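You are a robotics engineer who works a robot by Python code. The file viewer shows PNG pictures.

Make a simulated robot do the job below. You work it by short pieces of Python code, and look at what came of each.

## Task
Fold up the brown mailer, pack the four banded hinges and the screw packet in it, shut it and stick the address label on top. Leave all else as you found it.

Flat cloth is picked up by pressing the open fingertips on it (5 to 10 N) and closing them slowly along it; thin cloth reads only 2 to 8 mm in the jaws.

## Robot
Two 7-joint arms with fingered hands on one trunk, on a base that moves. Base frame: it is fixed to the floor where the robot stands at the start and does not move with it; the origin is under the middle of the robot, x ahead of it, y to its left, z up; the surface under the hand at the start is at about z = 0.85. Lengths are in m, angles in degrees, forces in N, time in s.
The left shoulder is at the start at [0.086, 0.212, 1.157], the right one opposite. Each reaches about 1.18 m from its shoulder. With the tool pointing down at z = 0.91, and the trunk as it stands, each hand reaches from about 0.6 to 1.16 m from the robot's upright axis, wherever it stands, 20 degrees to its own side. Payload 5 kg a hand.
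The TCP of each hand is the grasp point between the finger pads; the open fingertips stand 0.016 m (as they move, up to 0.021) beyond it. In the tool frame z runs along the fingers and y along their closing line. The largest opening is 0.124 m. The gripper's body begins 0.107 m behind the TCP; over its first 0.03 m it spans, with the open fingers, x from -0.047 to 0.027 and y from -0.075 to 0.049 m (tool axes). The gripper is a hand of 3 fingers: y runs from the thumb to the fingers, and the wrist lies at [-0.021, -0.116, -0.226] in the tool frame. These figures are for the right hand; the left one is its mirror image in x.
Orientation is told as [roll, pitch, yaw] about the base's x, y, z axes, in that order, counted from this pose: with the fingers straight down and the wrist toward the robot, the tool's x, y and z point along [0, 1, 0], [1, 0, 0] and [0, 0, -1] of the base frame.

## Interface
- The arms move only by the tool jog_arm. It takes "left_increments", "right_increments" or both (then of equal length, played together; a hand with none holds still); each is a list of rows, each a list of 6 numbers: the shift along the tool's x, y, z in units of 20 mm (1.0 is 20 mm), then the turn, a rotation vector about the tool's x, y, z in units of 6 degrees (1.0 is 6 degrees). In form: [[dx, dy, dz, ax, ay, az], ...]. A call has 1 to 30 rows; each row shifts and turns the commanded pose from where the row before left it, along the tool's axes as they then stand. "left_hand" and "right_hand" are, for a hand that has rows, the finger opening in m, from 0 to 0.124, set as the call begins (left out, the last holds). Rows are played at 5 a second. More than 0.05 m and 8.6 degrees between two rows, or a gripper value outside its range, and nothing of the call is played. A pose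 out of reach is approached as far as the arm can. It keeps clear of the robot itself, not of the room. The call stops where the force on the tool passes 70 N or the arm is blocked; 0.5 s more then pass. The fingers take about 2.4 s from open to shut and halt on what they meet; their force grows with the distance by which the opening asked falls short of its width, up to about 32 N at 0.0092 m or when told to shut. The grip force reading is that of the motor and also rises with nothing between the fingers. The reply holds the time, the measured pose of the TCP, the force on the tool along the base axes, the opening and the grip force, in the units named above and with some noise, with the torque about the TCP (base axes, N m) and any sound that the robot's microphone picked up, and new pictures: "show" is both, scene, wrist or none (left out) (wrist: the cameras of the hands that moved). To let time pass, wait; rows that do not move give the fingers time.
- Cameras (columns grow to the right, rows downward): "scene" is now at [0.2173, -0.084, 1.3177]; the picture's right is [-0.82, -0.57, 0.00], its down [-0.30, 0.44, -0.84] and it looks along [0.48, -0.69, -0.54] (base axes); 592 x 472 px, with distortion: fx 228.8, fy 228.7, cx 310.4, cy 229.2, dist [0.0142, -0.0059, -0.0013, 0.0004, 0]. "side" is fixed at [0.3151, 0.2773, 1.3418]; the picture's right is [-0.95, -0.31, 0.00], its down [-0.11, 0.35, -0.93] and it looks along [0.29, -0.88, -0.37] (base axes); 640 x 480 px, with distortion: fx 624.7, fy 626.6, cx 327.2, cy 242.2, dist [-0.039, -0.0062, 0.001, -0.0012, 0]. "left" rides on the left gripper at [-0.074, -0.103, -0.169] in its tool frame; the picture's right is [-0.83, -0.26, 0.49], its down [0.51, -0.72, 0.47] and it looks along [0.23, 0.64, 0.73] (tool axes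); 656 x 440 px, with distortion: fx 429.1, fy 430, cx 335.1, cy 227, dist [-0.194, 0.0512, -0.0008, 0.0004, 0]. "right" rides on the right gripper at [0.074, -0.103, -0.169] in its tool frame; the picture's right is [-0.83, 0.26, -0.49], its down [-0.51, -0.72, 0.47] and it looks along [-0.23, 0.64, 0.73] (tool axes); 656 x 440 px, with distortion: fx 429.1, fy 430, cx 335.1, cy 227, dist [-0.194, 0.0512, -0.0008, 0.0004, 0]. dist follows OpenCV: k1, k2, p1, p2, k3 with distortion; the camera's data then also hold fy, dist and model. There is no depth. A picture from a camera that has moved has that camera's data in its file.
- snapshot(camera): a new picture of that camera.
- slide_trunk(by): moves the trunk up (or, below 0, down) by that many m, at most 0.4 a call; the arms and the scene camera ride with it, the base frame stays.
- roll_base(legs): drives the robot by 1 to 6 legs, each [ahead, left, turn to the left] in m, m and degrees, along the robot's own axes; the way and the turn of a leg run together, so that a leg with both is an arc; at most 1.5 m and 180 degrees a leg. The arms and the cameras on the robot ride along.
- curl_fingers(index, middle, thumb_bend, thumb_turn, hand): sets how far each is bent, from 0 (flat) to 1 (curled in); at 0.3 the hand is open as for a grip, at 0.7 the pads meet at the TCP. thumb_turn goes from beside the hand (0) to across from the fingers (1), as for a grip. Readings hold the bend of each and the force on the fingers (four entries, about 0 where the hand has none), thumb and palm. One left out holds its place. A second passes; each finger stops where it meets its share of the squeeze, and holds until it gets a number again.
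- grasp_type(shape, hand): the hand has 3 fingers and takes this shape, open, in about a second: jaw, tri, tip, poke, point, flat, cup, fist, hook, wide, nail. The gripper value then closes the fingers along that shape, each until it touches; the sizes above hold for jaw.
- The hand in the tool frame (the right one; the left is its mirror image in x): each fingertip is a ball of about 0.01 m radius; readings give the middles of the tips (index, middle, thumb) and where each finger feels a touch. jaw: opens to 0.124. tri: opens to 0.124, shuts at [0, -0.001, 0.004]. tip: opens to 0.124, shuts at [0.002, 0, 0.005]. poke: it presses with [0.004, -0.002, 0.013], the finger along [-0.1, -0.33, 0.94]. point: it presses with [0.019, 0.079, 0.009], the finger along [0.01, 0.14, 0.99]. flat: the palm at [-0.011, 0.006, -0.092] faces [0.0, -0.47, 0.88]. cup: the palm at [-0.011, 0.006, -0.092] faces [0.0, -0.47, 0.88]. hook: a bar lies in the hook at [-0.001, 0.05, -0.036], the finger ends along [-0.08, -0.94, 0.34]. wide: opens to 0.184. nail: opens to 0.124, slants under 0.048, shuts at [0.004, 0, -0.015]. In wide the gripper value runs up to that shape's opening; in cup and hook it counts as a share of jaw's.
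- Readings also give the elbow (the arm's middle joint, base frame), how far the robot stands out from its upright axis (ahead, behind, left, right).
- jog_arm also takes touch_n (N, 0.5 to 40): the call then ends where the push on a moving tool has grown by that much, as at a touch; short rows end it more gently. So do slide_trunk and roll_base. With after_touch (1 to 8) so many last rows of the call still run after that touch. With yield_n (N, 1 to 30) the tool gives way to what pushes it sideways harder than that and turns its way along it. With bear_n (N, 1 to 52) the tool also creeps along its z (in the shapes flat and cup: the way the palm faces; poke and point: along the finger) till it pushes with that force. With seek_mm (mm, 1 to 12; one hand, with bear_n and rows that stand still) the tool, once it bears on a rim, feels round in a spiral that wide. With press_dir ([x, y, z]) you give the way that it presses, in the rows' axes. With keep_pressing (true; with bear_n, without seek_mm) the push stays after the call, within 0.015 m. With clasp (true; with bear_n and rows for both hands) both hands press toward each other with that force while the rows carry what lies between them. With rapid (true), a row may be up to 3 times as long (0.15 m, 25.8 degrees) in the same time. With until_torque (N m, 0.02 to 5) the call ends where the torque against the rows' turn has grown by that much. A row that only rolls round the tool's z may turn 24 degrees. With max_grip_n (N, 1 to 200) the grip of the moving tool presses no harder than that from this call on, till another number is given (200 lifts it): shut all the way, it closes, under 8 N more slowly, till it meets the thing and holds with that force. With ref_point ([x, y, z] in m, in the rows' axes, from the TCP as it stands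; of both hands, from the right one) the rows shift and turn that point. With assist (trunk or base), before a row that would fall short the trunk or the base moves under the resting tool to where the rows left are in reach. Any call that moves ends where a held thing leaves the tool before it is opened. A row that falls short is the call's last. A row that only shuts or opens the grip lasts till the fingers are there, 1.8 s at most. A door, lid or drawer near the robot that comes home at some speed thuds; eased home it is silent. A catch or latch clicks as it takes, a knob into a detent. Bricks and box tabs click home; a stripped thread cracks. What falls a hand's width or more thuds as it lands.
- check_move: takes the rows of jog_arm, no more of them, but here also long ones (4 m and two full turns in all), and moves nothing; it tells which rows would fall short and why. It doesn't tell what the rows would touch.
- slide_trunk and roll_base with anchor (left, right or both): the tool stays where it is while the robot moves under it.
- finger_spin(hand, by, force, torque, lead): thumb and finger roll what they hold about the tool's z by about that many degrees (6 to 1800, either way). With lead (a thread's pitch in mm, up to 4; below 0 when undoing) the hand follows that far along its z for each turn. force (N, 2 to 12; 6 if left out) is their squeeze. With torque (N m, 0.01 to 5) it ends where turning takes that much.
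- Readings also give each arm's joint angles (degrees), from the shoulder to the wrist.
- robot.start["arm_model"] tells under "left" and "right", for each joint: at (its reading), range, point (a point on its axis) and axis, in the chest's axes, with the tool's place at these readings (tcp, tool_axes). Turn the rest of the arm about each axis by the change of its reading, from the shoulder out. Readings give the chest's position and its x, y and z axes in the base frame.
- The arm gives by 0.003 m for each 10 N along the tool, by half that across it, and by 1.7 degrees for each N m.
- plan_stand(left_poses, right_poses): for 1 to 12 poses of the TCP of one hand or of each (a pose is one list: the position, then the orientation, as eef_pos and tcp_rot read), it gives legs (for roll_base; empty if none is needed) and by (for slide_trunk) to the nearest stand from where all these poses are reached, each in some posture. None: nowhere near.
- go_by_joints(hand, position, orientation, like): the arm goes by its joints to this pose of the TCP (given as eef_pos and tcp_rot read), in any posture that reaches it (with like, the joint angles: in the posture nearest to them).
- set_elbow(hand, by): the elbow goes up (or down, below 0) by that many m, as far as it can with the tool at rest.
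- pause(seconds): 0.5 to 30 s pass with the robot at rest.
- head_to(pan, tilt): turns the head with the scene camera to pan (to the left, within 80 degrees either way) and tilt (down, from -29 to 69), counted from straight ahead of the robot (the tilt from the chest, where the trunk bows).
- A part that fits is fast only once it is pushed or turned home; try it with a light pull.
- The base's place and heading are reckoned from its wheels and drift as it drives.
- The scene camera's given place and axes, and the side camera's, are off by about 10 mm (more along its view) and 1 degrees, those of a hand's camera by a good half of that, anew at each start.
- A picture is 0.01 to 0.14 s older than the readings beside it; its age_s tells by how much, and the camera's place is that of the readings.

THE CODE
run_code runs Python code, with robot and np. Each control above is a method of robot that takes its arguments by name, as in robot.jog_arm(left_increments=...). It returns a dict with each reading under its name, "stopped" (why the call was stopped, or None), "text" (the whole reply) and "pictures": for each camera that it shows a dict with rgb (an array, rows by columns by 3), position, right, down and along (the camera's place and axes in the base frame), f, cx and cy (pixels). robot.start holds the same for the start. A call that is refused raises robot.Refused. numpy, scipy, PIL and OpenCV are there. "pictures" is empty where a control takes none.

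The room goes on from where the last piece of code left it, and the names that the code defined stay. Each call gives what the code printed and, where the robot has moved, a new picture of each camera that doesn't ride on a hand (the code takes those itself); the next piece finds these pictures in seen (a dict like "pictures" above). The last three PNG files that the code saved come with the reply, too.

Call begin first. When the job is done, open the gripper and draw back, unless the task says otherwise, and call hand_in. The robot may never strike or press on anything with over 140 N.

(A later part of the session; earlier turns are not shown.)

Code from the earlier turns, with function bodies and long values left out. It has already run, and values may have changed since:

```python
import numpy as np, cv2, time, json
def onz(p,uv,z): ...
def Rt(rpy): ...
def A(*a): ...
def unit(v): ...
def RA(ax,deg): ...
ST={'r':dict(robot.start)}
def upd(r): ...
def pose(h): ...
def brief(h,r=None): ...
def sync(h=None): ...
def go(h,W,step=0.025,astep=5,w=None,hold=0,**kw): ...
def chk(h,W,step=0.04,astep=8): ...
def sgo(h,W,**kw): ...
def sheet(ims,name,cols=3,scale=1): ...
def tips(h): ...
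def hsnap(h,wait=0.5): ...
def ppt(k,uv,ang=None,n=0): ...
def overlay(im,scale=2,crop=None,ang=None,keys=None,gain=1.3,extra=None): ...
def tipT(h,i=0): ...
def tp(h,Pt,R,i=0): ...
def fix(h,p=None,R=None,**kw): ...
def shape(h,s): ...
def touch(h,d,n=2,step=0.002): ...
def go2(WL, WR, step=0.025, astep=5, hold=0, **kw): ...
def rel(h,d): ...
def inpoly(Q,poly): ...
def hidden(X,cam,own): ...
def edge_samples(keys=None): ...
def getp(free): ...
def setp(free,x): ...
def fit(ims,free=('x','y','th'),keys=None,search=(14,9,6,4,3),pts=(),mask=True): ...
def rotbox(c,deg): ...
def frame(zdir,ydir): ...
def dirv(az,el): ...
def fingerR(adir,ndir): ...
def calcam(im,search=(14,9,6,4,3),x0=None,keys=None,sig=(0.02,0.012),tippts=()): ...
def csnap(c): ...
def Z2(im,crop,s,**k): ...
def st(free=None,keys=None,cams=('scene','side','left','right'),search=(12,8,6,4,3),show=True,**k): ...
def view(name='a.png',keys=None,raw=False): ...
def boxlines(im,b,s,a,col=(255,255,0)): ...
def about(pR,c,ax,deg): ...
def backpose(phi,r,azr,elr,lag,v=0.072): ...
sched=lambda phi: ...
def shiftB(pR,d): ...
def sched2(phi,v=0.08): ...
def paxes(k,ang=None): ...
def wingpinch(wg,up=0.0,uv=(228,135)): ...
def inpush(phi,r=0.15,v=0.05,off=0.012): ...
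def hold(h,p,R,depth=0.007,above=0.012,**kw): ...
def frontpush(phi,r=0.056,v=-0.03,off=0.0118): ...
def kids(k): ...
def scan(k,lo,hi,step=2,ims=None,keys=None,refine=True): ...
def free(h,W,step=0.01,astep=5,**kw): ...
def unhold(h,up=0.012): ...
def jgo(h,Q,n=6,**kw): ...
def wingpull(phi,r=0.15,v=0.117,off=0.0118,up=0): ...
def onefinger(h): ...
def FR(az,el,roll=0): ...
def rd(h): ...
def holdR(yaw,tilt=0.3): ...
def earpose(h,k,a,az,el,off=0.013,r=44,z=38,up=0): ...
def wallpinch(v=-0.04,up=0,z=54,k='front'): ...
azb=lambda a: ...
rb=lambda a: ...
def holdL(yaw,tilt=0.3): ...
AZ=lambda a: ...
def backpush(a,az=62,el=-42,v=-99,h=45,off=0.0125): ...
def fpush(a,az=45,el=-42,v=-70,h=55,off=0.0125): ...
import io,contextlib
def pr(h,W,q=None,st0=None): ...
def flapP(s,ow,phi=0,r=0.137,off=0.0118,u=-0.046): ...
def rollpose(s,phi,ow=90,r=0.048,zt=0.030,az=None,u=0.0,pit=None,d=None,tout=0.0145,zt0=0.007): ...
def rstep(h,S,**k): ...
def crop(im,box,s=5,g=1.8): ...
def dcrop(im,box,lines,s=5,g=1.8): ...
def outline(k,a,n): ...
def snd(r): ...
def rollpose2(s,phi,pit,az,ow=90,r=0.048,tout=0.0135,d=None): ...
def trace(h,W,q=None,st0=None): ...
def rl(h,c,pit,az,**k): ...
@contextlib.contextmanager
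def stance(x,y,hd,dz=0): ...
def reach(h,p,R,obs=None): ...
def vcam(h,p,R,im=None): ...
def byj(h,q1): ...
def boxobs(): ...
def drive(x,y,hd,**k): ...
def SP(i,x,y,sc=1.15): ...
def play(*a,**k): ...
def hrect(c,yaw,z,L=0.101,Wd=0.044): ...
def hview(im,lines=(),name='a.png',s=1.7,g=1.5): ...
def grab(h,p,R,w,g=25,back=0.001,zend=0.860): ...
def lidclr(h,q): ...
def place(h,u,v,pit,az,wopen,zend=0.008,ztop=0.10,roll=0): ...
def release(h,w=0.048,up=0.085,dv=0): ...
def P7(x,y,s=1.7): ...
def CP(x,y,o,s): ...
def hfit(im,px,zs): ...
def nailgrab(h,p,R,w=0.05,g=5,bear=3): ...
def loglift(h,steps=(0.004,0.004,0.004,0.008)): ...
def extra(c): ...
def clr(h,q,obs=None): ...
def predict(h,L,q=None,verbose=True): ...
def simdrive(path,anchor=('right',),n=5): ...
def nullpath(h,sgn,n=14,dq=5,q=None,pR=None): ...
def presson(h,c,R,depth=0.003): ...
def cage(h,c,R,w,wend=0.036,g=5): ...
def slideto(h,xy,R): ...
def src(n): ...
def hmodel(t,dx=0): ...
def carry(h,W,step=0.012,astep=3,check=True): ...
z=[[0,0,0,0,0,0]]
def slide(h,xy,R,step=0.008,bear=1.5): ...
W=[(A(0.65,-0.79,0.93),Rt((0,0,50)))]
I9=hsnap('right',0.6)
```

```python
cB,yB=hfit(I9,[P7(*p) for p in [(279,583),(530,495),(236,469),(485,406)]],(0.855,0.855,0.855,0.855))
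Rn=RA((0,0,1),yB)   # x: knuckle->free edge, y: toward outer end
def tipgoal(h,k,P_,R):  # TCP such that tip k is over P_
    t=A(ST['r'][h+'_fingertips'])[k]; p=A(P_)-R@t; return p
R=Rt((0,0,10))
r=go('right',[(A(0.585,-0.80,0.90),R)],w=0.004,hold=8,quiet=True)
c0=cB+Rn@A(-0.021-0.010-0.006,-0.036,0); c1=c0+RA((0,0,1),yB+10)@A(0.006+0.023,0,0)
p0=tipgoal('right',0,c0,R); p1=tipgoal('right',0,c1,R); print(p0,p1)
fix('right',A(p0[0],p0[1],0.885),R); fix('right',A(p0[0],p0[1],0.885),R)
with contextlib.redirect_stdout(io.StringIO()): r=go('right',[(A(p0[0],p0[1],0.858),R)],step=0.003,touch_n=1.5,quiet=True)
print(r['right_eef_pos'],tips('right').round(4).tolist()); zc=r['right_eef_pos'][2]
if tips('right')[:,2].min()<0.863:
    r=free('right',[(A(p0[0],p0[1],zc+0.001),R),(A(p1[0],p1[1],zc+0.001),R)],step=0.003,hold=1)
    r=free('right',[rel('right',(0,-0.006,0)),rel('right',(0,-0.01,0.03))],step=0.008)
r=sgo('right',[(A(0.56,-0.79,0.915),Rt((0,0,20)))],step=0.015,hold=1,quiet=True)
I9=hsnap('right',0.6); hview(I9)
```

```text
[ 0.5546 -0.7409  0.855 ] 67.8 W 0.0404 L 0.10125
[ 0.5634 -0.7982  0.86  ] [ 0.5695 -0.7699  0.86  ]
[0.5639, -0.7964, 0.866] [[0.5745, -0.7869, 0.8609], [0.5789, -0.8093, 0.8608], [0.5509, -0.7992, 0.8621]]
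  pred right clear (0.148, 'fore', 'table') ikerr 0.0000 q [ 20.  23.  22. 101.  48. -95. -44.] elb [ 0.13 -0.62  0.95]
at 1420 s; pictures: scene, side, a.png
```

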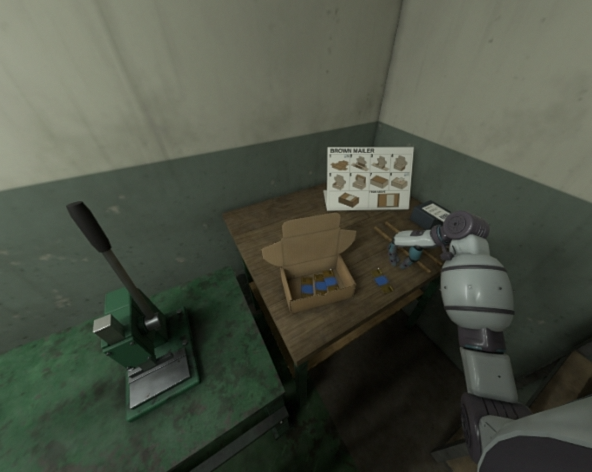

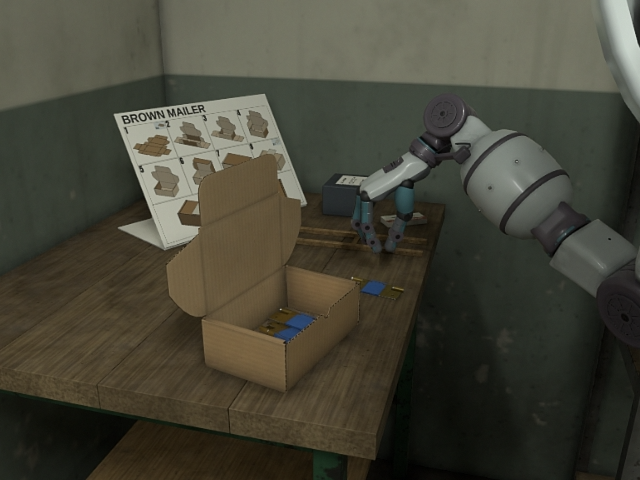

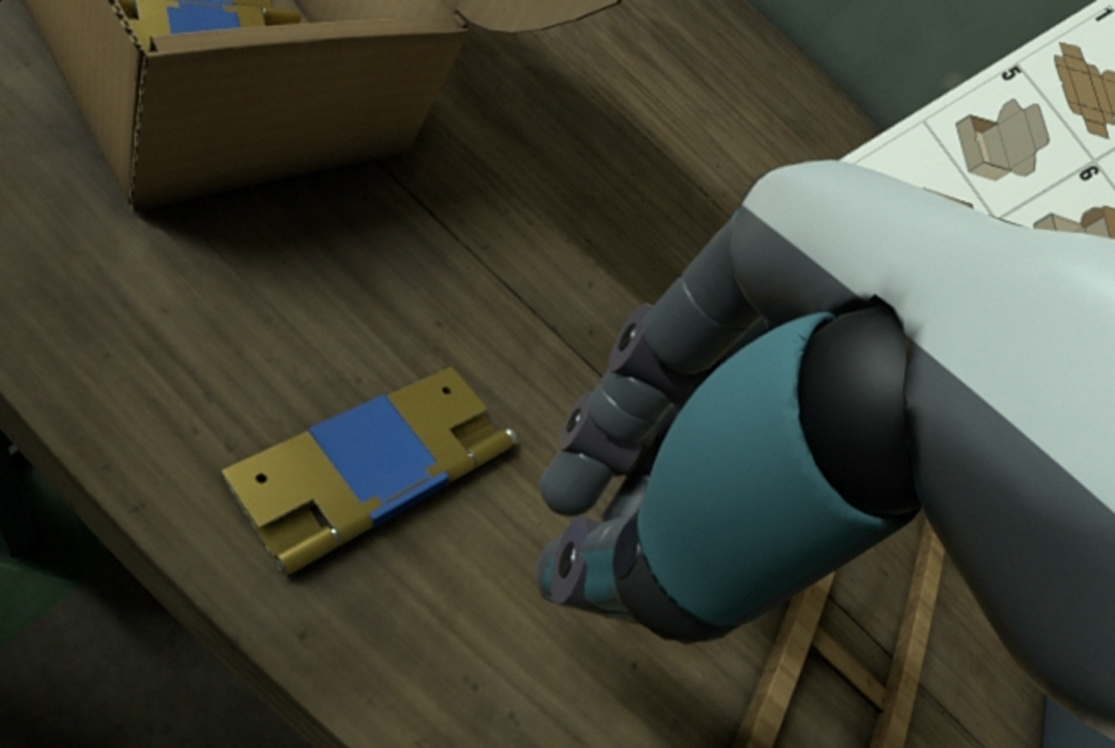

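```python
def nudge(c0,c1,R,view=(0.56,-0.79,0.915)):
    p0=tipgoal('right',0,c0,R); p1=tipgoal('right',0,c1,R)
    sgo('right',[(A(p0[0],p0[1],0.895),R)],step=0.015,hold=1,quiet=True); fix('right',A(p0[0],p0[1],0.885),R)
    with contextlib.redirect_stdout(io.StringIO()): r=go('right',[(A(p0[0],p0[1],0.858),R)],step=0.003,touch_n=1.5,quiet=True)
    print(r['right_eef_pos'],tips('right').round(4).tolist()); zc=r['right_eef_pos'][2]
    if tips('right')[:,2].min()<0.863:
        r=free('right',[(A(p0[0],p0[1],zc+0.001),R),(A(p1[0],p1[1],zc+0.001),R)],step=0.003,hold=2); print(tips('right')[0])
        d=unit(p0-p1); d[2]=0
        r=free('right',[rel('right',d*0.006),rel('right',d*0.01+A(0,0,0.03))],step=0.008)
    else: free('right',[rel('right',(0,0,0.03))])
    r=sgo('right',[(A(view),Rt((0,0,20)))],step=0.015,hold=1,quiet=True)
    im=hsnap('right',0.6); hview(im); return im
cB,yB=hfit(I9,[P7(*p) for p in [(288,575),(512,445),(221,470),(450,367)]],(0.855,0.855,0.855,0.855))
Rn=RA((0,0,1),yB)
c0=cB+Rn@A(-0.021-0.010-0.006,-0.040,0); c1=c0+RA((0,0,1),yB+5)@A(0.006+0.018,0,0)
I9=nudge(c0,c1,Rt((0,0,5)))
```

```text
[ 0.5575 -0.7276  0.855 ] 78.7 W 0.0406 L 0.10135
  pred right clear (0.136, 'fore', 'table') ikerr 0.0000 q [ 19.  18.  21. 104.  37. -89. -33.] elb [ 0.13 -0.58  0.93]
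[0.5777, -0.7792, 0.8671] [[0.589, -0.7706, 0.862], [0.5917, -0.7933, 0.8621], [0.5646, -0.7809, 0.8631]]
[ 0.5915 -0.749   0.8633]
  pred right clear (0.147, 'fore', 'table') ikerr 0.0000 q [ 20.  24.  21. 101.  49. -94. -44.] elb [ 0.13 -0.62  0.95]
at 1430 s; pictures: scene, side, a.png
```

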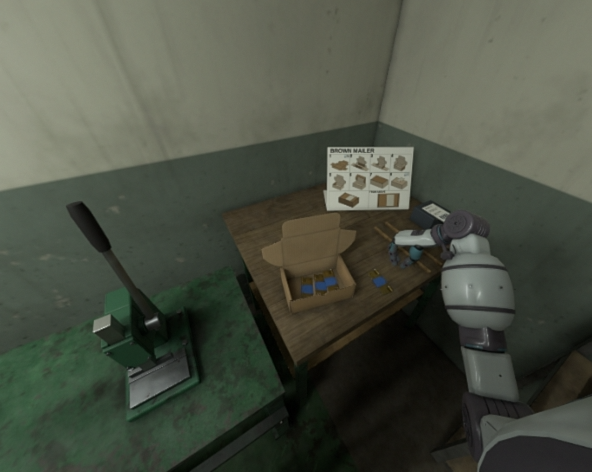

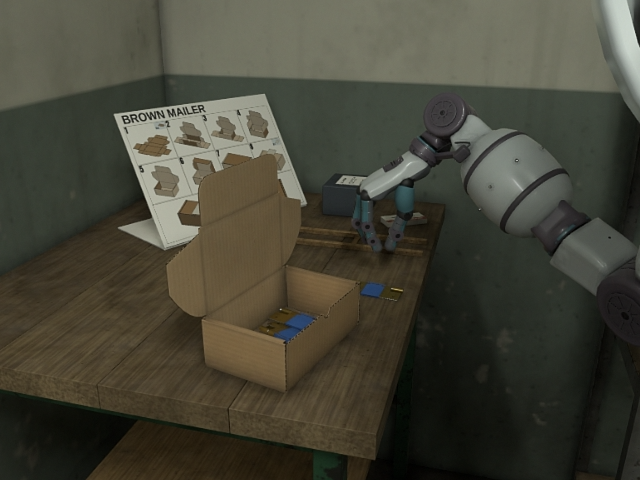

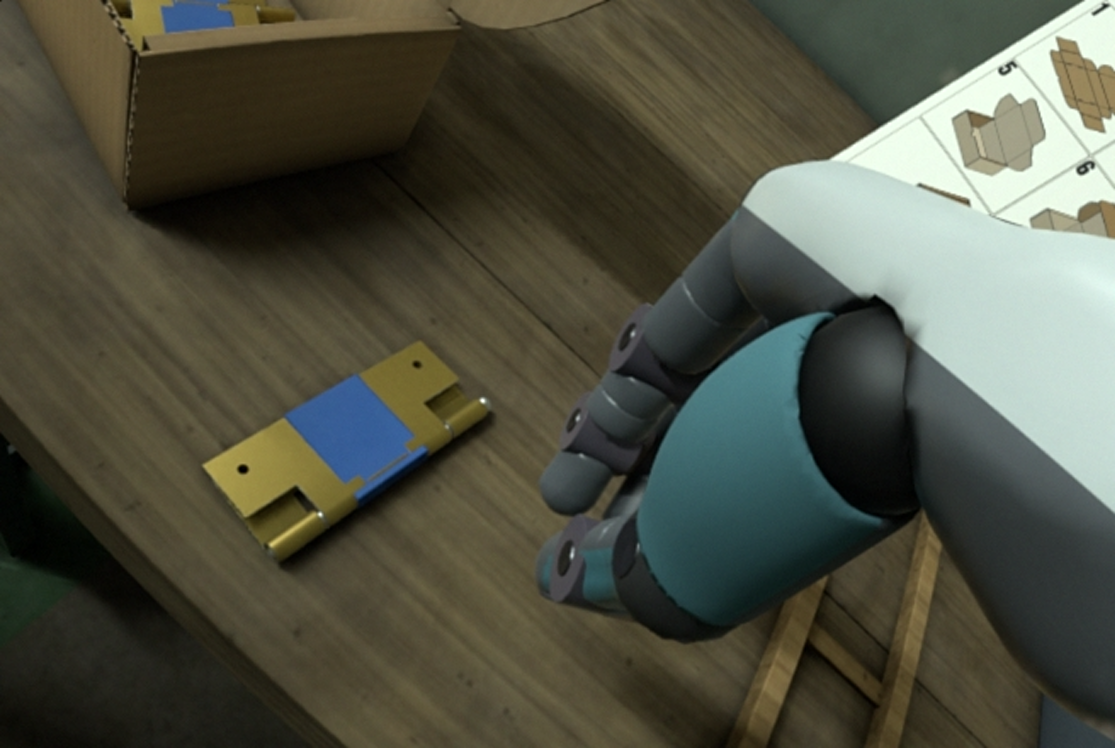

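```python
cB,yB=hfit(I9,[P7(*p) for p in [(277,562),(488,411),(202,466),(420,340)]],(0.855,0.855,0.855,0.855))
def drag(c,yaw,d,dyaw=0,view=(0.52,-0.77,0.915),inn=0.027):
    Rn=RA((0,0,1),yaw); R=Rt((0,0,yaw-85)); p0=c+Rn@A(0.004,-inn,0)
    sgo('right',[(A(p0[0],p0[1],0.895),R)],step=0.015,hold=1,quiet=True); fix('right',A(p0[0],p0[1],0.885),R)
    with contextlib.redirect_stdout(io.StringIO()): r=go('right',[(A(p0[0],p0[1],0.858),R)],step=0.003,touch_n=1.5,quiet=True)
    print(r['right_eef_pos'],tips('right').round(4).tolist())
    r=upd(robot.jog_arm(right_increments=z*6,bear_n=4)); sync('right'); print(r['right_finger forces'],r['right_eef_pos'])
    q0=pose('right')[0]
    for _ in range(3):
        r=slide('right',q0[:2]+A(d),Rt((0,0,yaw-85+dyaw)),step=0.004,bear=4)
        if not r['stopped'] or 'held thing left' not in r['stopped']: break
    r=free('right',[rel('right',(0,0,0.012)),rel('right',(0,0,0.03))],step=0.004)
    r=sgo('right',[(A(view),Rt((0,0,20)))],step=0.015,hold=1,quiet=True)
    im=hsnap('right',0.6); hview(im); return im
I9=drag(cB,yB,(-0.055,0),4)
```

```text
[ 0.5577 -0.7192  0.855 ] 84.8 W 0.03985 L 0.1025
  pred right clear (0.13, 'fore', 'table') ikerr 0.0000 q [ 16.  14.  18. 111.  30. -89. -24.] elb [ 0.13 -0.54  0.92]
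[0.5853, -0.7166, 0.8729] [[0.5974, -0.7091, 0.8679], [0.5961, -0.7327, 0.8678], [0.5721, -0.7171, 0.8689]]
[0.0, 6.1, 0.0, 0.1, 0.0, 0.0] [0.5857, -0.7162, 0.8724]
  pred right clear (0.13, 'fore', 'table') ikerr 0.0000 q [ 10.  15.  21. 114.  35. -87. -29.] elb [ 0.07 -0.53  0.91]
[0.5294, -0.7164, 0.8738] [-0.1, 0.3, 3.3] 0.004 [0.2, 1.2, 3.6] [0.0, 2.1, 0.1, 0.0, 1.1, 0.1] None
  pred right clear (0.147, 'fore', 'shelf') ikerr 0.0000 q [ 14.  24.  23. 108.  51. -94. -42.] elb [ 0.08 -0.62  0.95]
at 1444 s; pictures: scene, side, a.png
```

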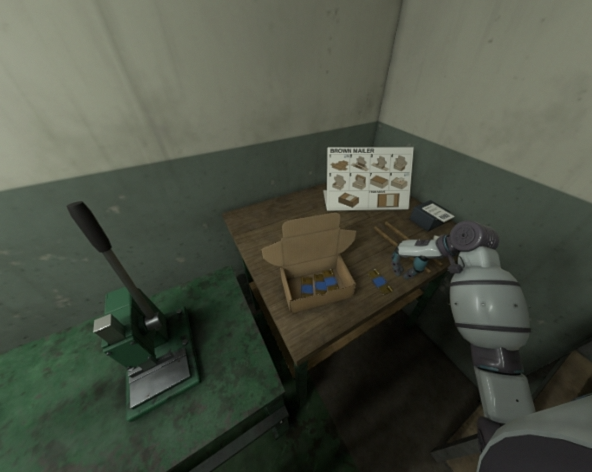

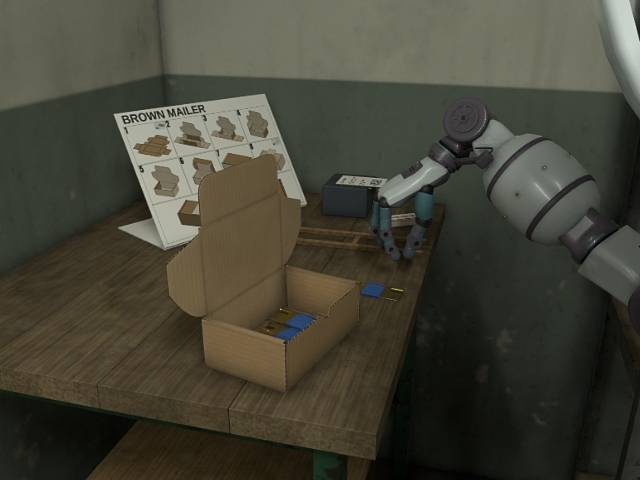

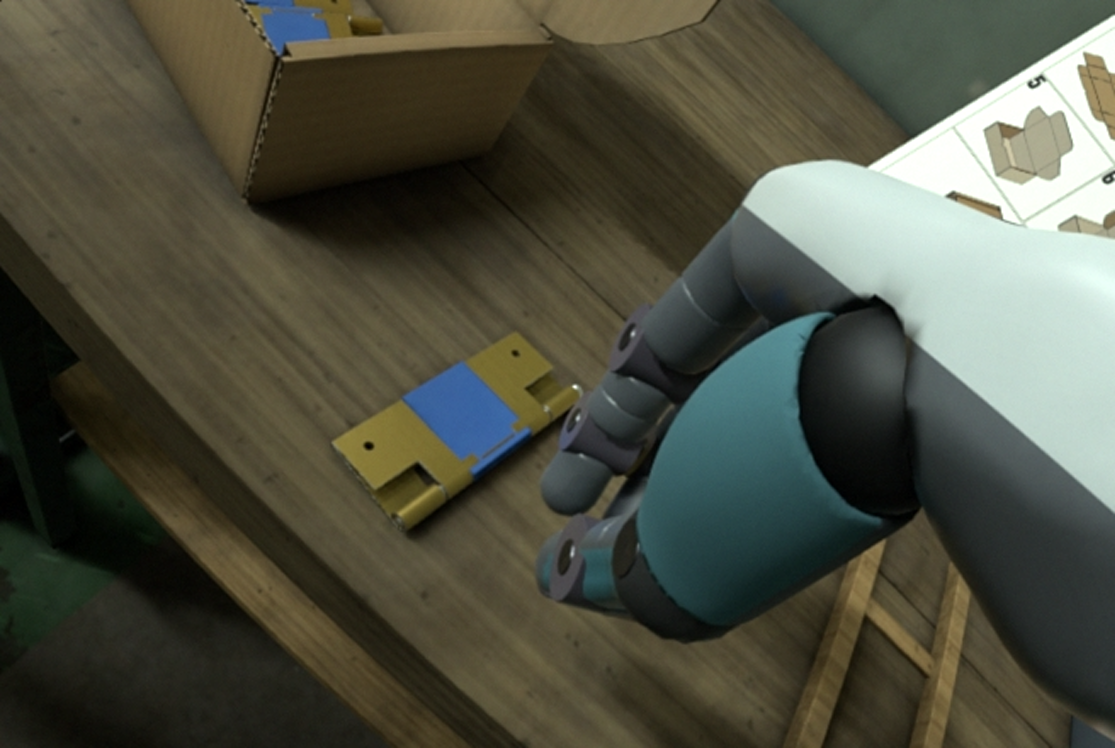

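```python
cB,yB=hfit(I9,[P7(*p) for p in [(405,532),(580,393),(331,441),(516,332)]],(0.855,0.855,0.855,0.855))
def endpush(c,yaw,xgoal,hy=0,view=(0.52,-0.77,0.915)):
    R=Rt((0,10,hy)); Rn=RA((0,0,1),yaw)
    go('right',[rel('right',(0,0,0))],w=0.06,hold=5,quiet=True)
    t=A(ST['r']['right_fingertips']); m=(t[0]+t[1])/2
    e=c+Rn@A(0.002,-0.051,0); f0=A(e[0]+0.009+0.008,e[1],0.861); f1=A(xgoal+0.051+0.009,e[1],0.861)
    p0=f0-R@m; p1=f1-R@m
    sgo('right',[(p0+A(0,0,0.03),R)],step=0.015,hold=1,quiet=True); fix('right',p0+A(0,0,0.02),R)
    with contextlib.redirect_stdout(io.StringIO()): r=go('right',[(p0-A(0,0,0.008),R)],step=0.003,touch_n=1.5,quiet=True)
    print(r['right_eef_pos'],tips('right').round(4).tolist()); zc=r['right_eef_pos'][2]
    if tips('right')[:,2].min()<0.863:
        p0[2]=p1[2]=zc+0.0005
        if chk('right',[(p1,R)]):
            r=free('right',[(p0,R),(p1,R)],step=0.004,hold=3); print(tips('right').round(4).tolist(),r['right_finger forces'])
        r=free('right',[rel('right',(0.006,0,0)),rel('right',(0.01,0,0.03))],step=0.008)
    else: free('right',[rel('right',(0,0,0.03))])
    r=sgo('right',[(A(view),Rt((0,0,20)))],step=0.015,hold=1,quiet=True)
    im=hsnap('right',0.6); hview(im); return im
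I9=endpush(cB,yB,0.505,view=(0.50,-0.78,0.915))
```

```text
[ 0.5585 -0.7186  0.855 ] 85.1 W 0.04 L 0.10385
  pred right clear (0.138, 'fore', 'table') ikerr 0.0000 q [ 21.  19.  11. 108.  28. -97. -18.] elb [ 0.15 -0.59  0.94]
[0.5892, -0.7176, 0.873] [[0.6269, -0.7091, 0.8609], [0.6271, -0.7337, 0.8614], [0.5494, -0.7174, 0.8758]]
  pred right clear (0.128, 'fore', 'table') ikerr 0.0000 q [ 13.  19.  15. 113.  31. -95. -20.] elb [ 0.09 -0.57  0.92]
[[0.5659, -0.7095, 0.8621], [0.5667, -0.7331, 0.863], [0.4878, -0.7169, 0.8767]] [0.3, 0.2, 0.0, 0.0, 0.0, 0.0]
  pred right clear (0.127, 'fore', 'shelf') ikerr 0.0000 q [ 12.  26.  24. 109.  54. -94. -42.] elb [ 0.06 -0.62  0.95]
at 1460 s; pictures: scene, side, a.png
```

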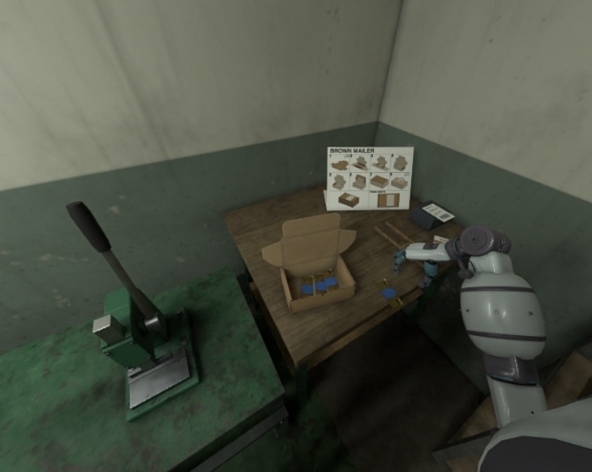

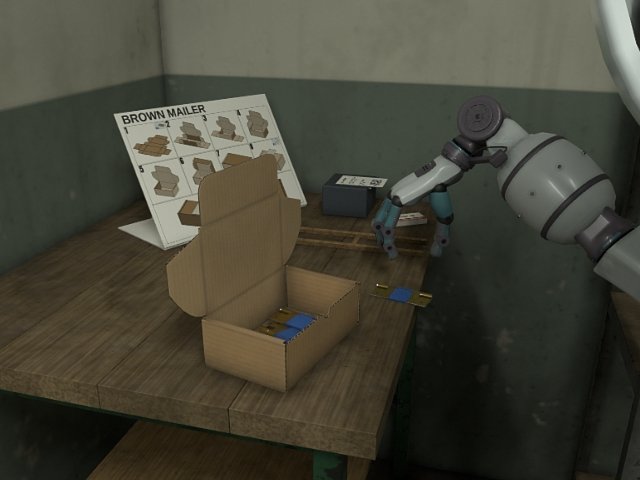

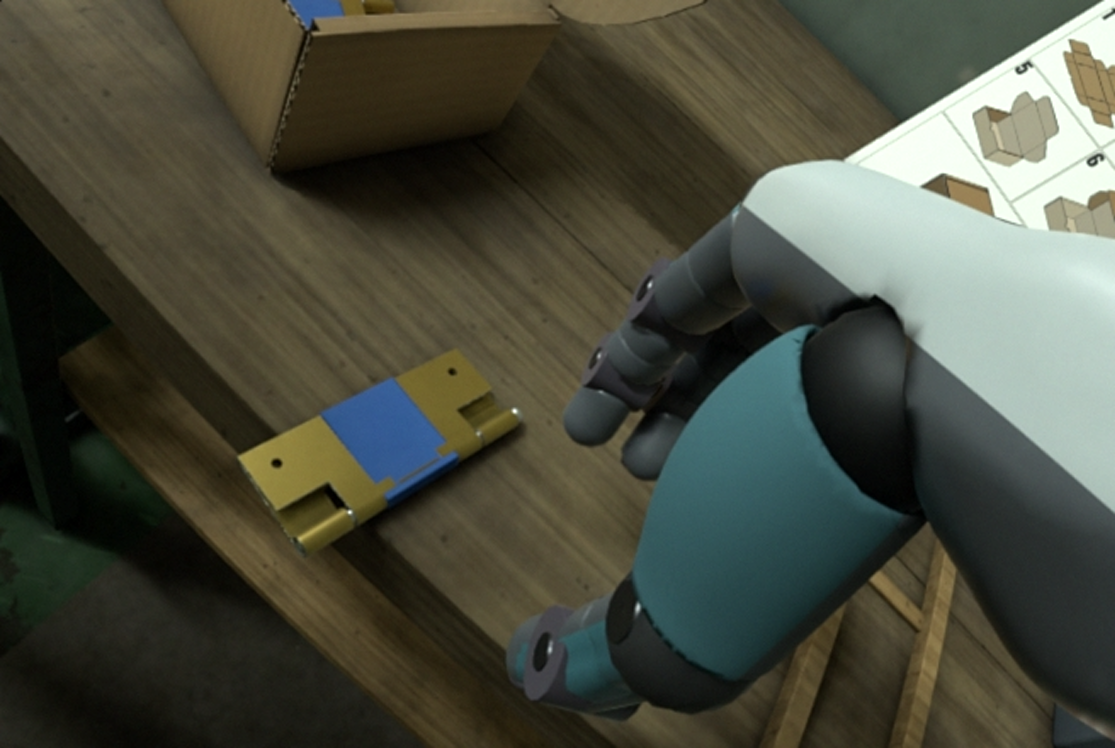

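```python
cB,yB=hfit(I9,[P7(*p) for p in [(303,556),(516,424),(237,457),(456,347)]],(0.856,0.856,0.858,0.858))
E=np.vstack([onz(I9,P7(*p),0.851) for p in [(0,137),(120,272),(275,432),(385,535),(470,618)]]); print(E)
xe=np.interp(cB[1],E[::-1,1],E[::-1,0]); print('edge',xe,'COM inside',cB[0]-xe)
print(cB[0]-0.505)
I10=endpush(cB,yB,xe+0.012-(cB[0]-0.505),hy=9,view=(0.49,-0.78,0.915))
```

```text
[ 0.5038 -0.7152  0.857 ] 81.0 W 0.03945 L 0.10125
[[ 0.4675 -0.5256  0.851 ]
 [ 0.4709 -0.6036  0.851 ]
 [ 0.4757 -0.6869  0.851 ]
 [ 0.4796 -0.7395  0.851 ]
 [ 0.4806 -0.7811  0.851 ]]
edge 0.47777337739531606 COM inside 0.026001612100848448
-0.0012250105038354997
  pred right clear (0.158, 'fore', 'shelf') ikerr 0.0000 q [ 15.  23.  14. 112.  37. -98. -25.] elb [ 0.1  -0.6   0.94]
[0.5325, -0.7237, 0.8743] [[0.5687, -0.7096, 0.8634], [0.5737, -0.7334, 0.8636], [0.4931, -0.7297, 0.877]]
  pred right clear (0.119, 'fore', 'shelf') ikerr 0.0000 q [ 10.  27.  25. 109.  55. -93. -42.] elb [ 0.05 -0.62  0.95]
at 1469 s; pictures: scene, side, a.png
```

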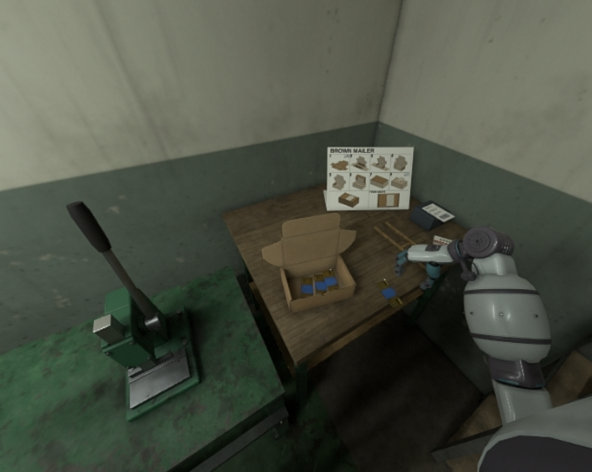

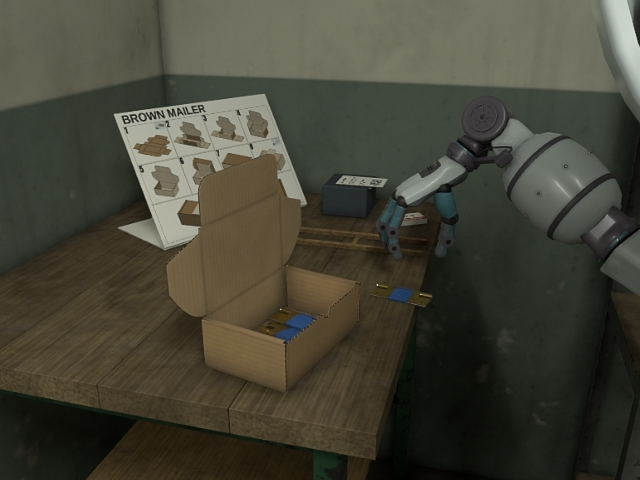

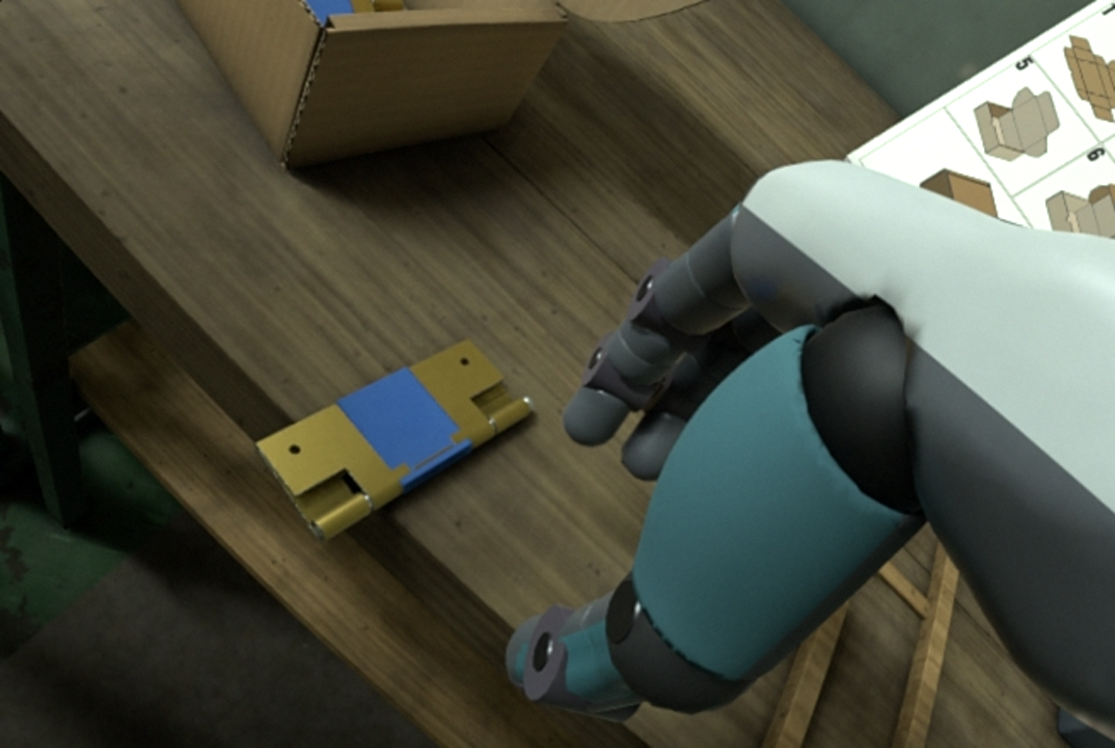

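```python
def endpush(c,yaw,xgoal,hy=0,view=(0.52,-0.77,0.915),dy=0.002):
    R=Rt((0,10,hy)); Rn=RA((0,0,1),yaw)
    go('right',[rel('right',(0,0,0))],w=0.06,hold=2,quiet=True)
    t=A(ST['r']['right_fingertips']); m=(t[0]+t[1])/2
    e=c+Rn@A(dy,-0.051,0); f0=A(e[0]+0.009+0.010,e[1],0.861); f1=A(xgoal+0.051+0.009,e[1],0.861)
    p0=f0-R@m; p1=f1-R@m
    sgo('right',[(p0+A(0,0,0.03),R)],step=0.015,hold=1,quiet=True); fix('right',p0+A(0,0,0.02),R)
    with contextlib.redirect_stdout(io.StringIO()): r=go('right',[(p0-A(0,0,0.008),R)],step=0.003,touch_n=2,quiet=True)
    print(r['right_eef_pos'],tips('right').round(4).tolist()); zc=r['right_eef_pos'][2]
    zt=tips('right')[:2,2].mean()
    if zt<0.8645:
        p0[2]=p1[2]=zc+0.8622-zt
        if chk('right',[(p1,R)]):
            r=free('right',[(p0,R),(p1,R)],step=0.003,hold=3); print(tips('right').round(4).tolist(),r['right_finger forces'])
        r=free('right',[rel('right',(0.006,0,0)),rel('right',(0.01,0,0.03))],step=0.008)
    else: free('right',[rel('right',(0,0,0.03))])
    r=sgo('right',[(A(view),Rt((0,0,20)))],step=0.015,hold=1,quiet=True)
    im=hsnap('right',0.6); hview(im); return im
I10=endpush(cB,yB,xe+0.0115,hy=10,view=(0.49,-0.78,0.915),dy=0.005)
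```

```text
pred right clear (0.151, 'fore', 'shelf') ikerr 0.0000 q [ 15.  24.  13. 112.  38. -97. -25.] elb [ 0.1  -0.61  0.94]
[0.5337, -0.7206, 0.8726] [[0.569, -0.7064, 0.861], [0.575, -0.7296, 0.8617], [0.4944, -0.7272, 0.8753]]
  pred right clear (0.154, 'fore', 'table') ikerr 0.0000 q [ 11.  23.  15. 112.  38. -95. -27.] elb [ 0.07 -0.59  0.94]
[[0.5487, -0.7064, 0.8626], [0.5532, -0.7301, 0.8641], [0.4711, -0.7275, 0.8777]] [2.7, 0.1, 0.0, 0.0, 0.0, 0.0]
  pred right clear (0.116, 'fore', 'shelf') ikerr 0.0000 q [ 10.  27.  25. 109.  55. -93. -42.] elb [ 0.05 -0.63  0.95]
at 1482 s; pictures: scene, side, a.png
```

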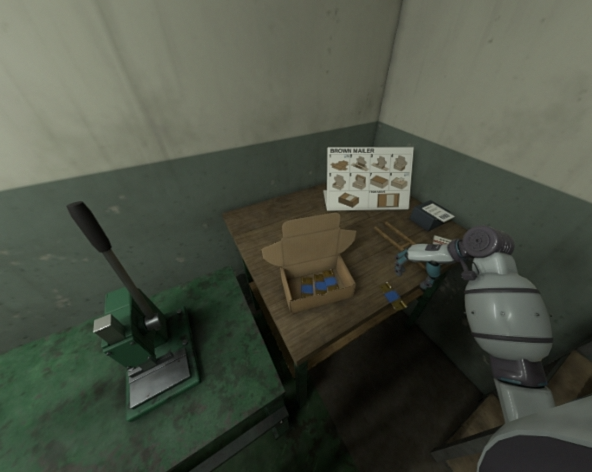

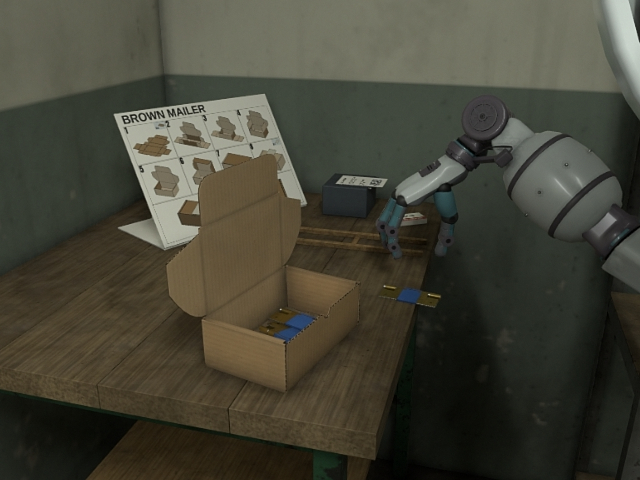

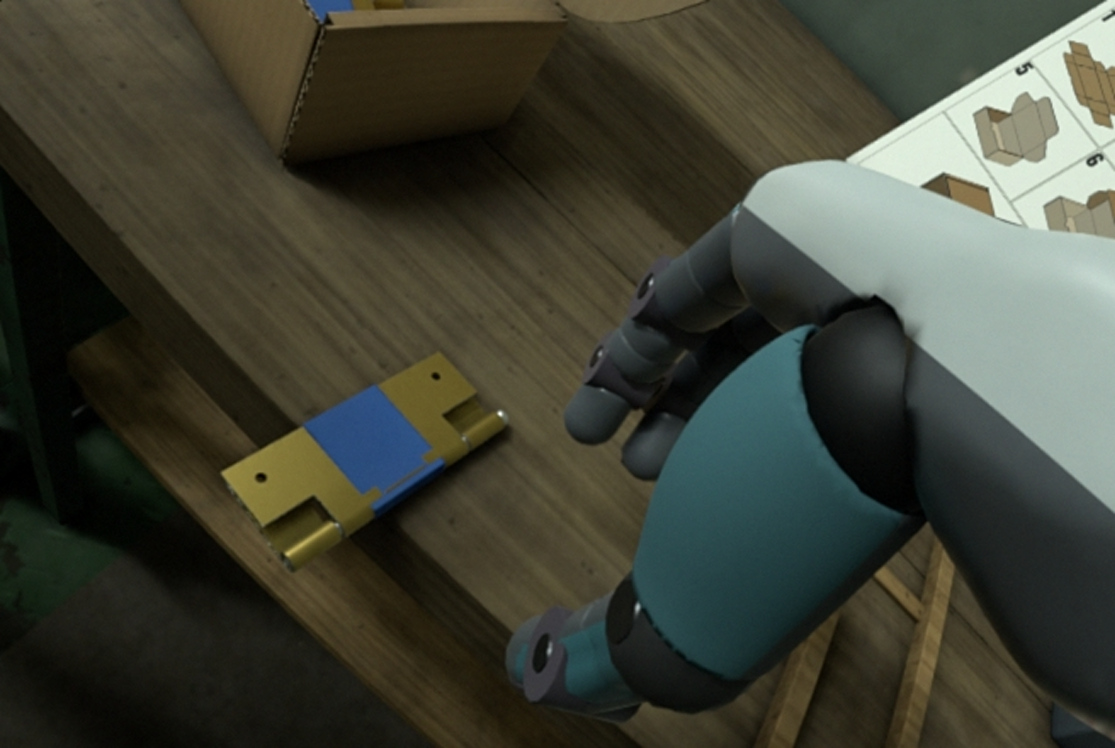

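```python
cB,yB=hfit(I10,[P7(*p) for p in [(289,572),(504,426),(220,471),(440,351)]],(0.856,0.856,0.858,0.858))
E=np.vstack([onz(I10,P7(*p),0.851) for p in [(0,108),(120,243),(292,420),(392,513),(500,620)]]); print(E)
xe=np.interp(cB[1],E[::-1,1],E[::-1,0]); print('edge',xe,'COM inside',cB[0]-xe)
Rn=RA((0,0,1),yB)
for s in (0.035,0.038,0.040):
    R=Rt((0,0,yB)); p=cB+Rn@A(0,s,0); p[2]=0.860
    t=p+A([[0.009,0.030,0.005],[-0.016,0.030,0.005],[0,-0.030,0.004]])@R.T
    print(s,p.round(4),'outside',[(round(np.interp(a[1],E[::-1,1],E[::-1,0])-a[0],4)) for a in t],'index from end',0.0505-s-0.009)
W=[(A(0.47,-0.74,0.92),Rt((0,0,55))),(A(p[0],p[1],0.90),R),(p,R)]
print(pr('right',W))
hview(I10,[(hrect(cB,yB,0.857,0.101,0.041),(255,0,0)),(E,(0,255,0))])
```

```text
[ 0.4896 -0.7157  0.857 ] 83.2 W 0.03945 L 0.1018
[[ 0.4667 -0.5135  0.851 ]
 [ 0.4704 -0.5943  0.851 ]
 [ 0.4761 -0.6886  0.851 ]
 [ 0.4801 -0.7371  0.851 ]
 [ 0.4812 -0.7913  0.851 ]]
edge 0.47833640853462556 COM inside 0.01127013238812924
0.035 [ 0.4549 -0.7116  0.86  ] outside [np.float64(0.0262), np.float64(0.0015), np.float64(0.0289)] index from end 0.006500000000000001
0.038 [ 0.4519 -0.7112  0.86  ] outside [np.float64(0.0291), np.float64(0.0045), np.float64(0.0318)] index from end 0.003500000000000005
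0.04 [ 0.4499 -0.711   0.86  ] outside [np.float64(0.0311), np.float64(0.0065), np.float64(0.0338)] index from end 0.001500000000000003
((0.093, 'upper', 'shelf'), np.float64(0.0), [12.0, 36.0, 8.0, 100.0, 75.0, -109.0, -88.0], [0.05, -0.68, 0.99])
at 1482 s; pictures: a.png
```

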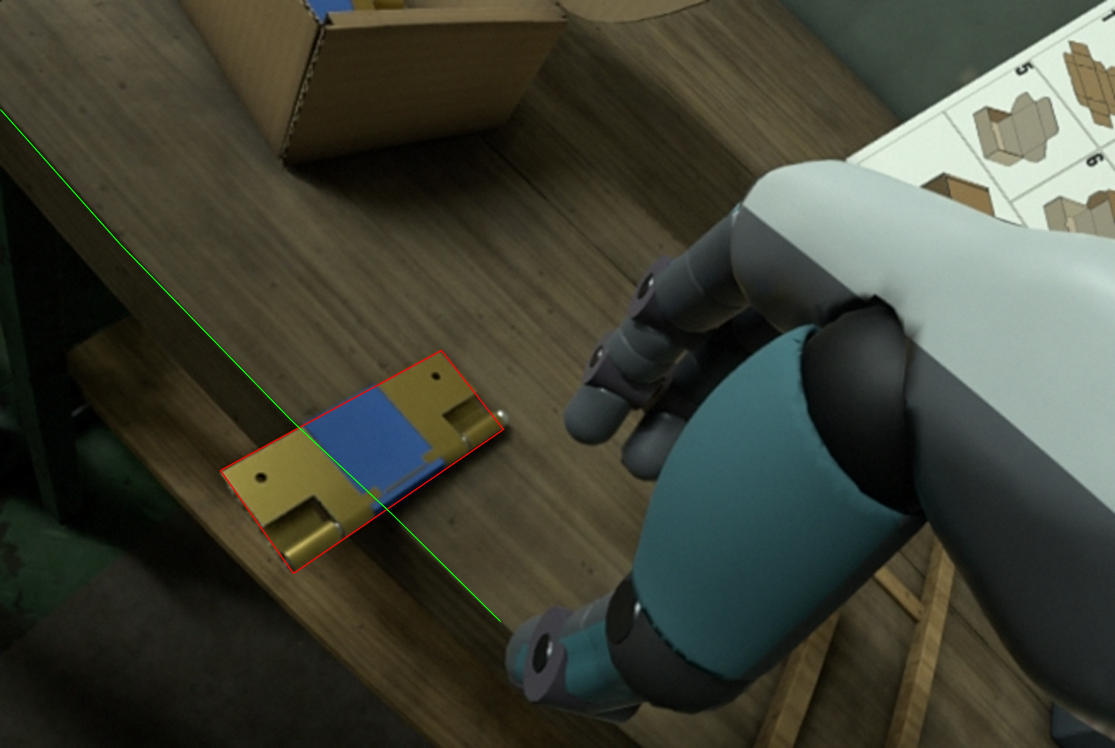

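```python
print(robot.start['arm_model']['right']['range'])
I10=endpush(cB,yB,xe+0.0072,hy=12,view=(0.49,-0.78,0.915),dy=0.005)
```

```text
[[-66.0, 170.0], [-23.0, 147.0], [-147.0, 147.0], [2.0, 144.0], [-164.0, 164.0], [-115.0, 115.0], [-172.0, 172.0]]
  pred right clear (0.145, 'fore', 'shelf') ikerr 0.0000 q [ 14.  25.  14. 113.  41. -97. -26.] elb [ 0.08 -0.61  0.95]
[0.5206, -0.7201, 0.8734] [[0.5565, -0.7039, 0.8619], [0.5603, -0.7284, 0.862], [0.4801, -0.7275, 0.8762]]
  pred right clear (0.157, 'fore', 'table') ikerr 0.0002 q [ 11.  24.  15. 112.  40. -94. -29.] elb [ 0.06 -0.6   0.94]
[[0.5396, -0.7043, 0.8626], [0.545, -0.7293, 0.8628], [0.4648, -0.7284, 0.8768]] [2.8, 0.0, 0.1, 0.0, 0.0, 0.0]
  pred right clear (0.114, 'fore', 'shelf') ikerr 0.0000 q [ 10.  28.  24. 109.  56. -92. -42.] elb [ 0.05 -0.63  0.96]
at 1494 s; pictures: scene, side, a.png
```

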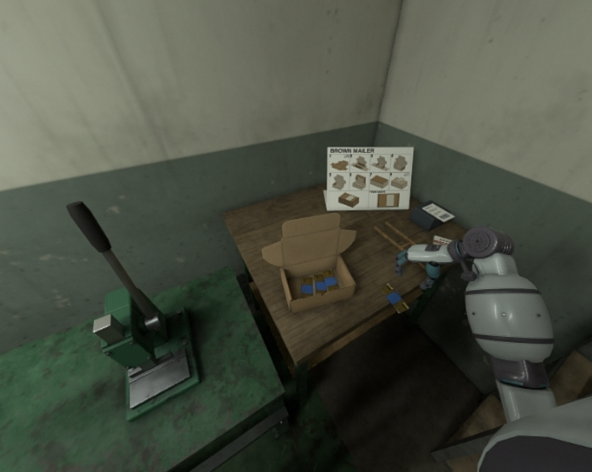

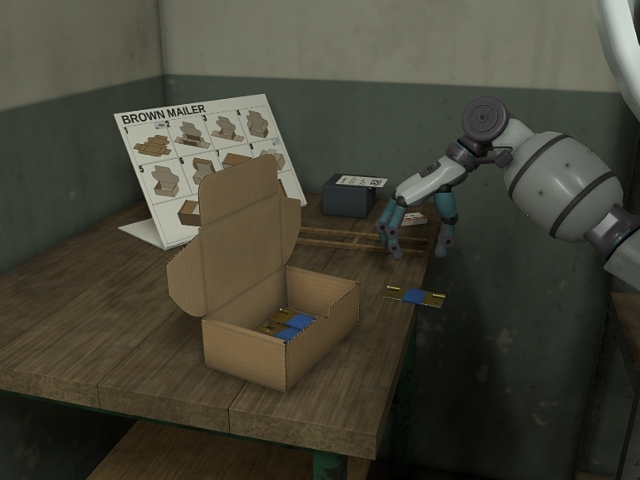

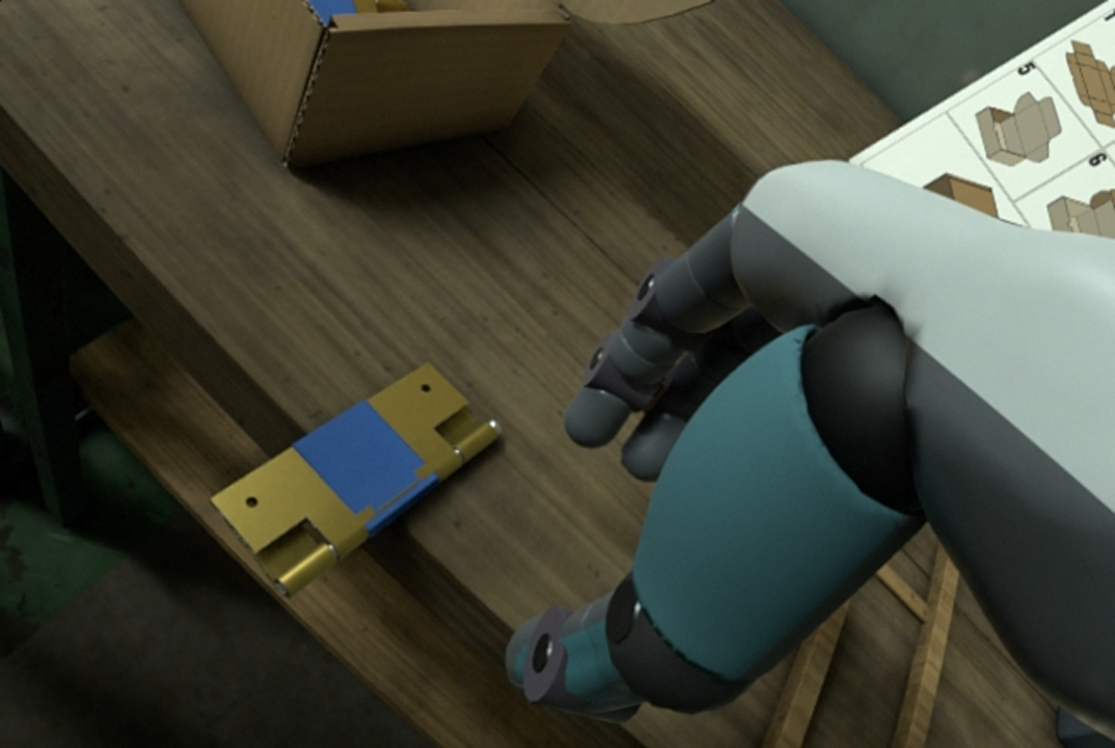

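```python
cB,yB=hfit(I10,[P7(*p) for p in [(285,597),(498,437),(210,500),(428,362)]],(0.856,0.856,0.858,0.858))
E=np.vstack([onz(I10,P7(*p),0.851) for p in [(0,105),(120,243),(287,420),(398,521),(500,622)]]); print(E)
xe=np.interp(cB[1],E[::-1,1],E[::-1,0]); print('edge',xe,'COM inside',cB[0]-xe)
Rn=RA((0,0,1),yB); s=0.0355
R=Rt((0,0,yB+1)); p=cB+Rn@A(0,s,0); p[2]=0.860
t=p+A([[0.009,0.030,0.005],[-0.016,0.030,0.005],[0,-0.030,0.004],[-0.016,0.045,0.005]])@R.T
print(s,p.round(4),'outside',[(round(np.interp(a[1],E[::-1,1],E[::-1,0])-a[0],4)) for a in t],'index from end',0.0505-s-0.009)
W=[(A(0.47,-0.74,0.92),Rt((0,0,55))),(A(p[0],p[1],0.90),R)]
print(pr('right',W+[(p,R)]))
r=sgo('right',W,step=0.015,w=0.066,hold=2,quiet=True); fix('right',A(p[0],p[1],0.885),R); fix('right',A(p[0],p[1],0.885),R); brief('right'); print(tips('right').round(4))
s_=csnap('side'); sc=csnap('scene')
sheet([crop(s_,(350,210,480,330),5,1.6),crop(hsnap('right',0),(0,0,656,440),1.2,1.5)],'a.png',2)
```

```text
[ 0.4818 -0.7173  0.857 ] 85.7 W 0.0396 L 0.10225
[[ 0.4672 -0.5086  0.851 ]
 [ 0.4699 -0.5918  0.851 ]
 [ 0.4742 -0.6857  0.851 ]
 [ 0.4791 -0.739   0.851 ]
 [ 0.48   -0.7902  0.851 ]]
edge 0.4770781140176893 COM inside 0.004686765743352361
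0.0355 [ 0.4464 -0.7146  0.86  ] outside [np.float64(0.035), np.float64(0.0101), np.float64(0.0346), np.float64(0.0085)] index from end 0.006000000000000007
((0.085, 'upper', 'shelf'), np.float64(0.0), [13.0, 37.0, 7.0, 99.0, 76.0, -110.0, -91.0], [0.05, -0.69, 1.0])
  pred right clear (0.085, 'upper', 'shelf') ikerr 0.0000 q [  14.   38.    8.  102.   79. -112.  -87.] elb [ 0.06 -0.7   1.  ]
   NOTE ['the right forearm leant on something, up to 21 N', 'stops so far: 2']
   NOTE ['the right forearm leant on something, up to 16 N', 'stops so far: 2']
right pos [0.4464, -0.7155, 0.8837] rot [-0.2, 0.1, 86.7] F [-0.3, 0.0, 0.4] w 0.0645 ff [0.1, 0.0, 0.1, 0.1, 0.1, 0.0] elb [0.0251, -0.7624, 1.0679] q [12.9, 50.6, -3.6, 101.3, 88.6, -97.7, -86.8] 
[[ 0.4412 -0.6725  0.8794]
 [ 0.4645 -0.6739  0.8796]
 [ 0.4436 -0.758   0.8796]]
at 1498 s; pictures: scene, side, a.png
```

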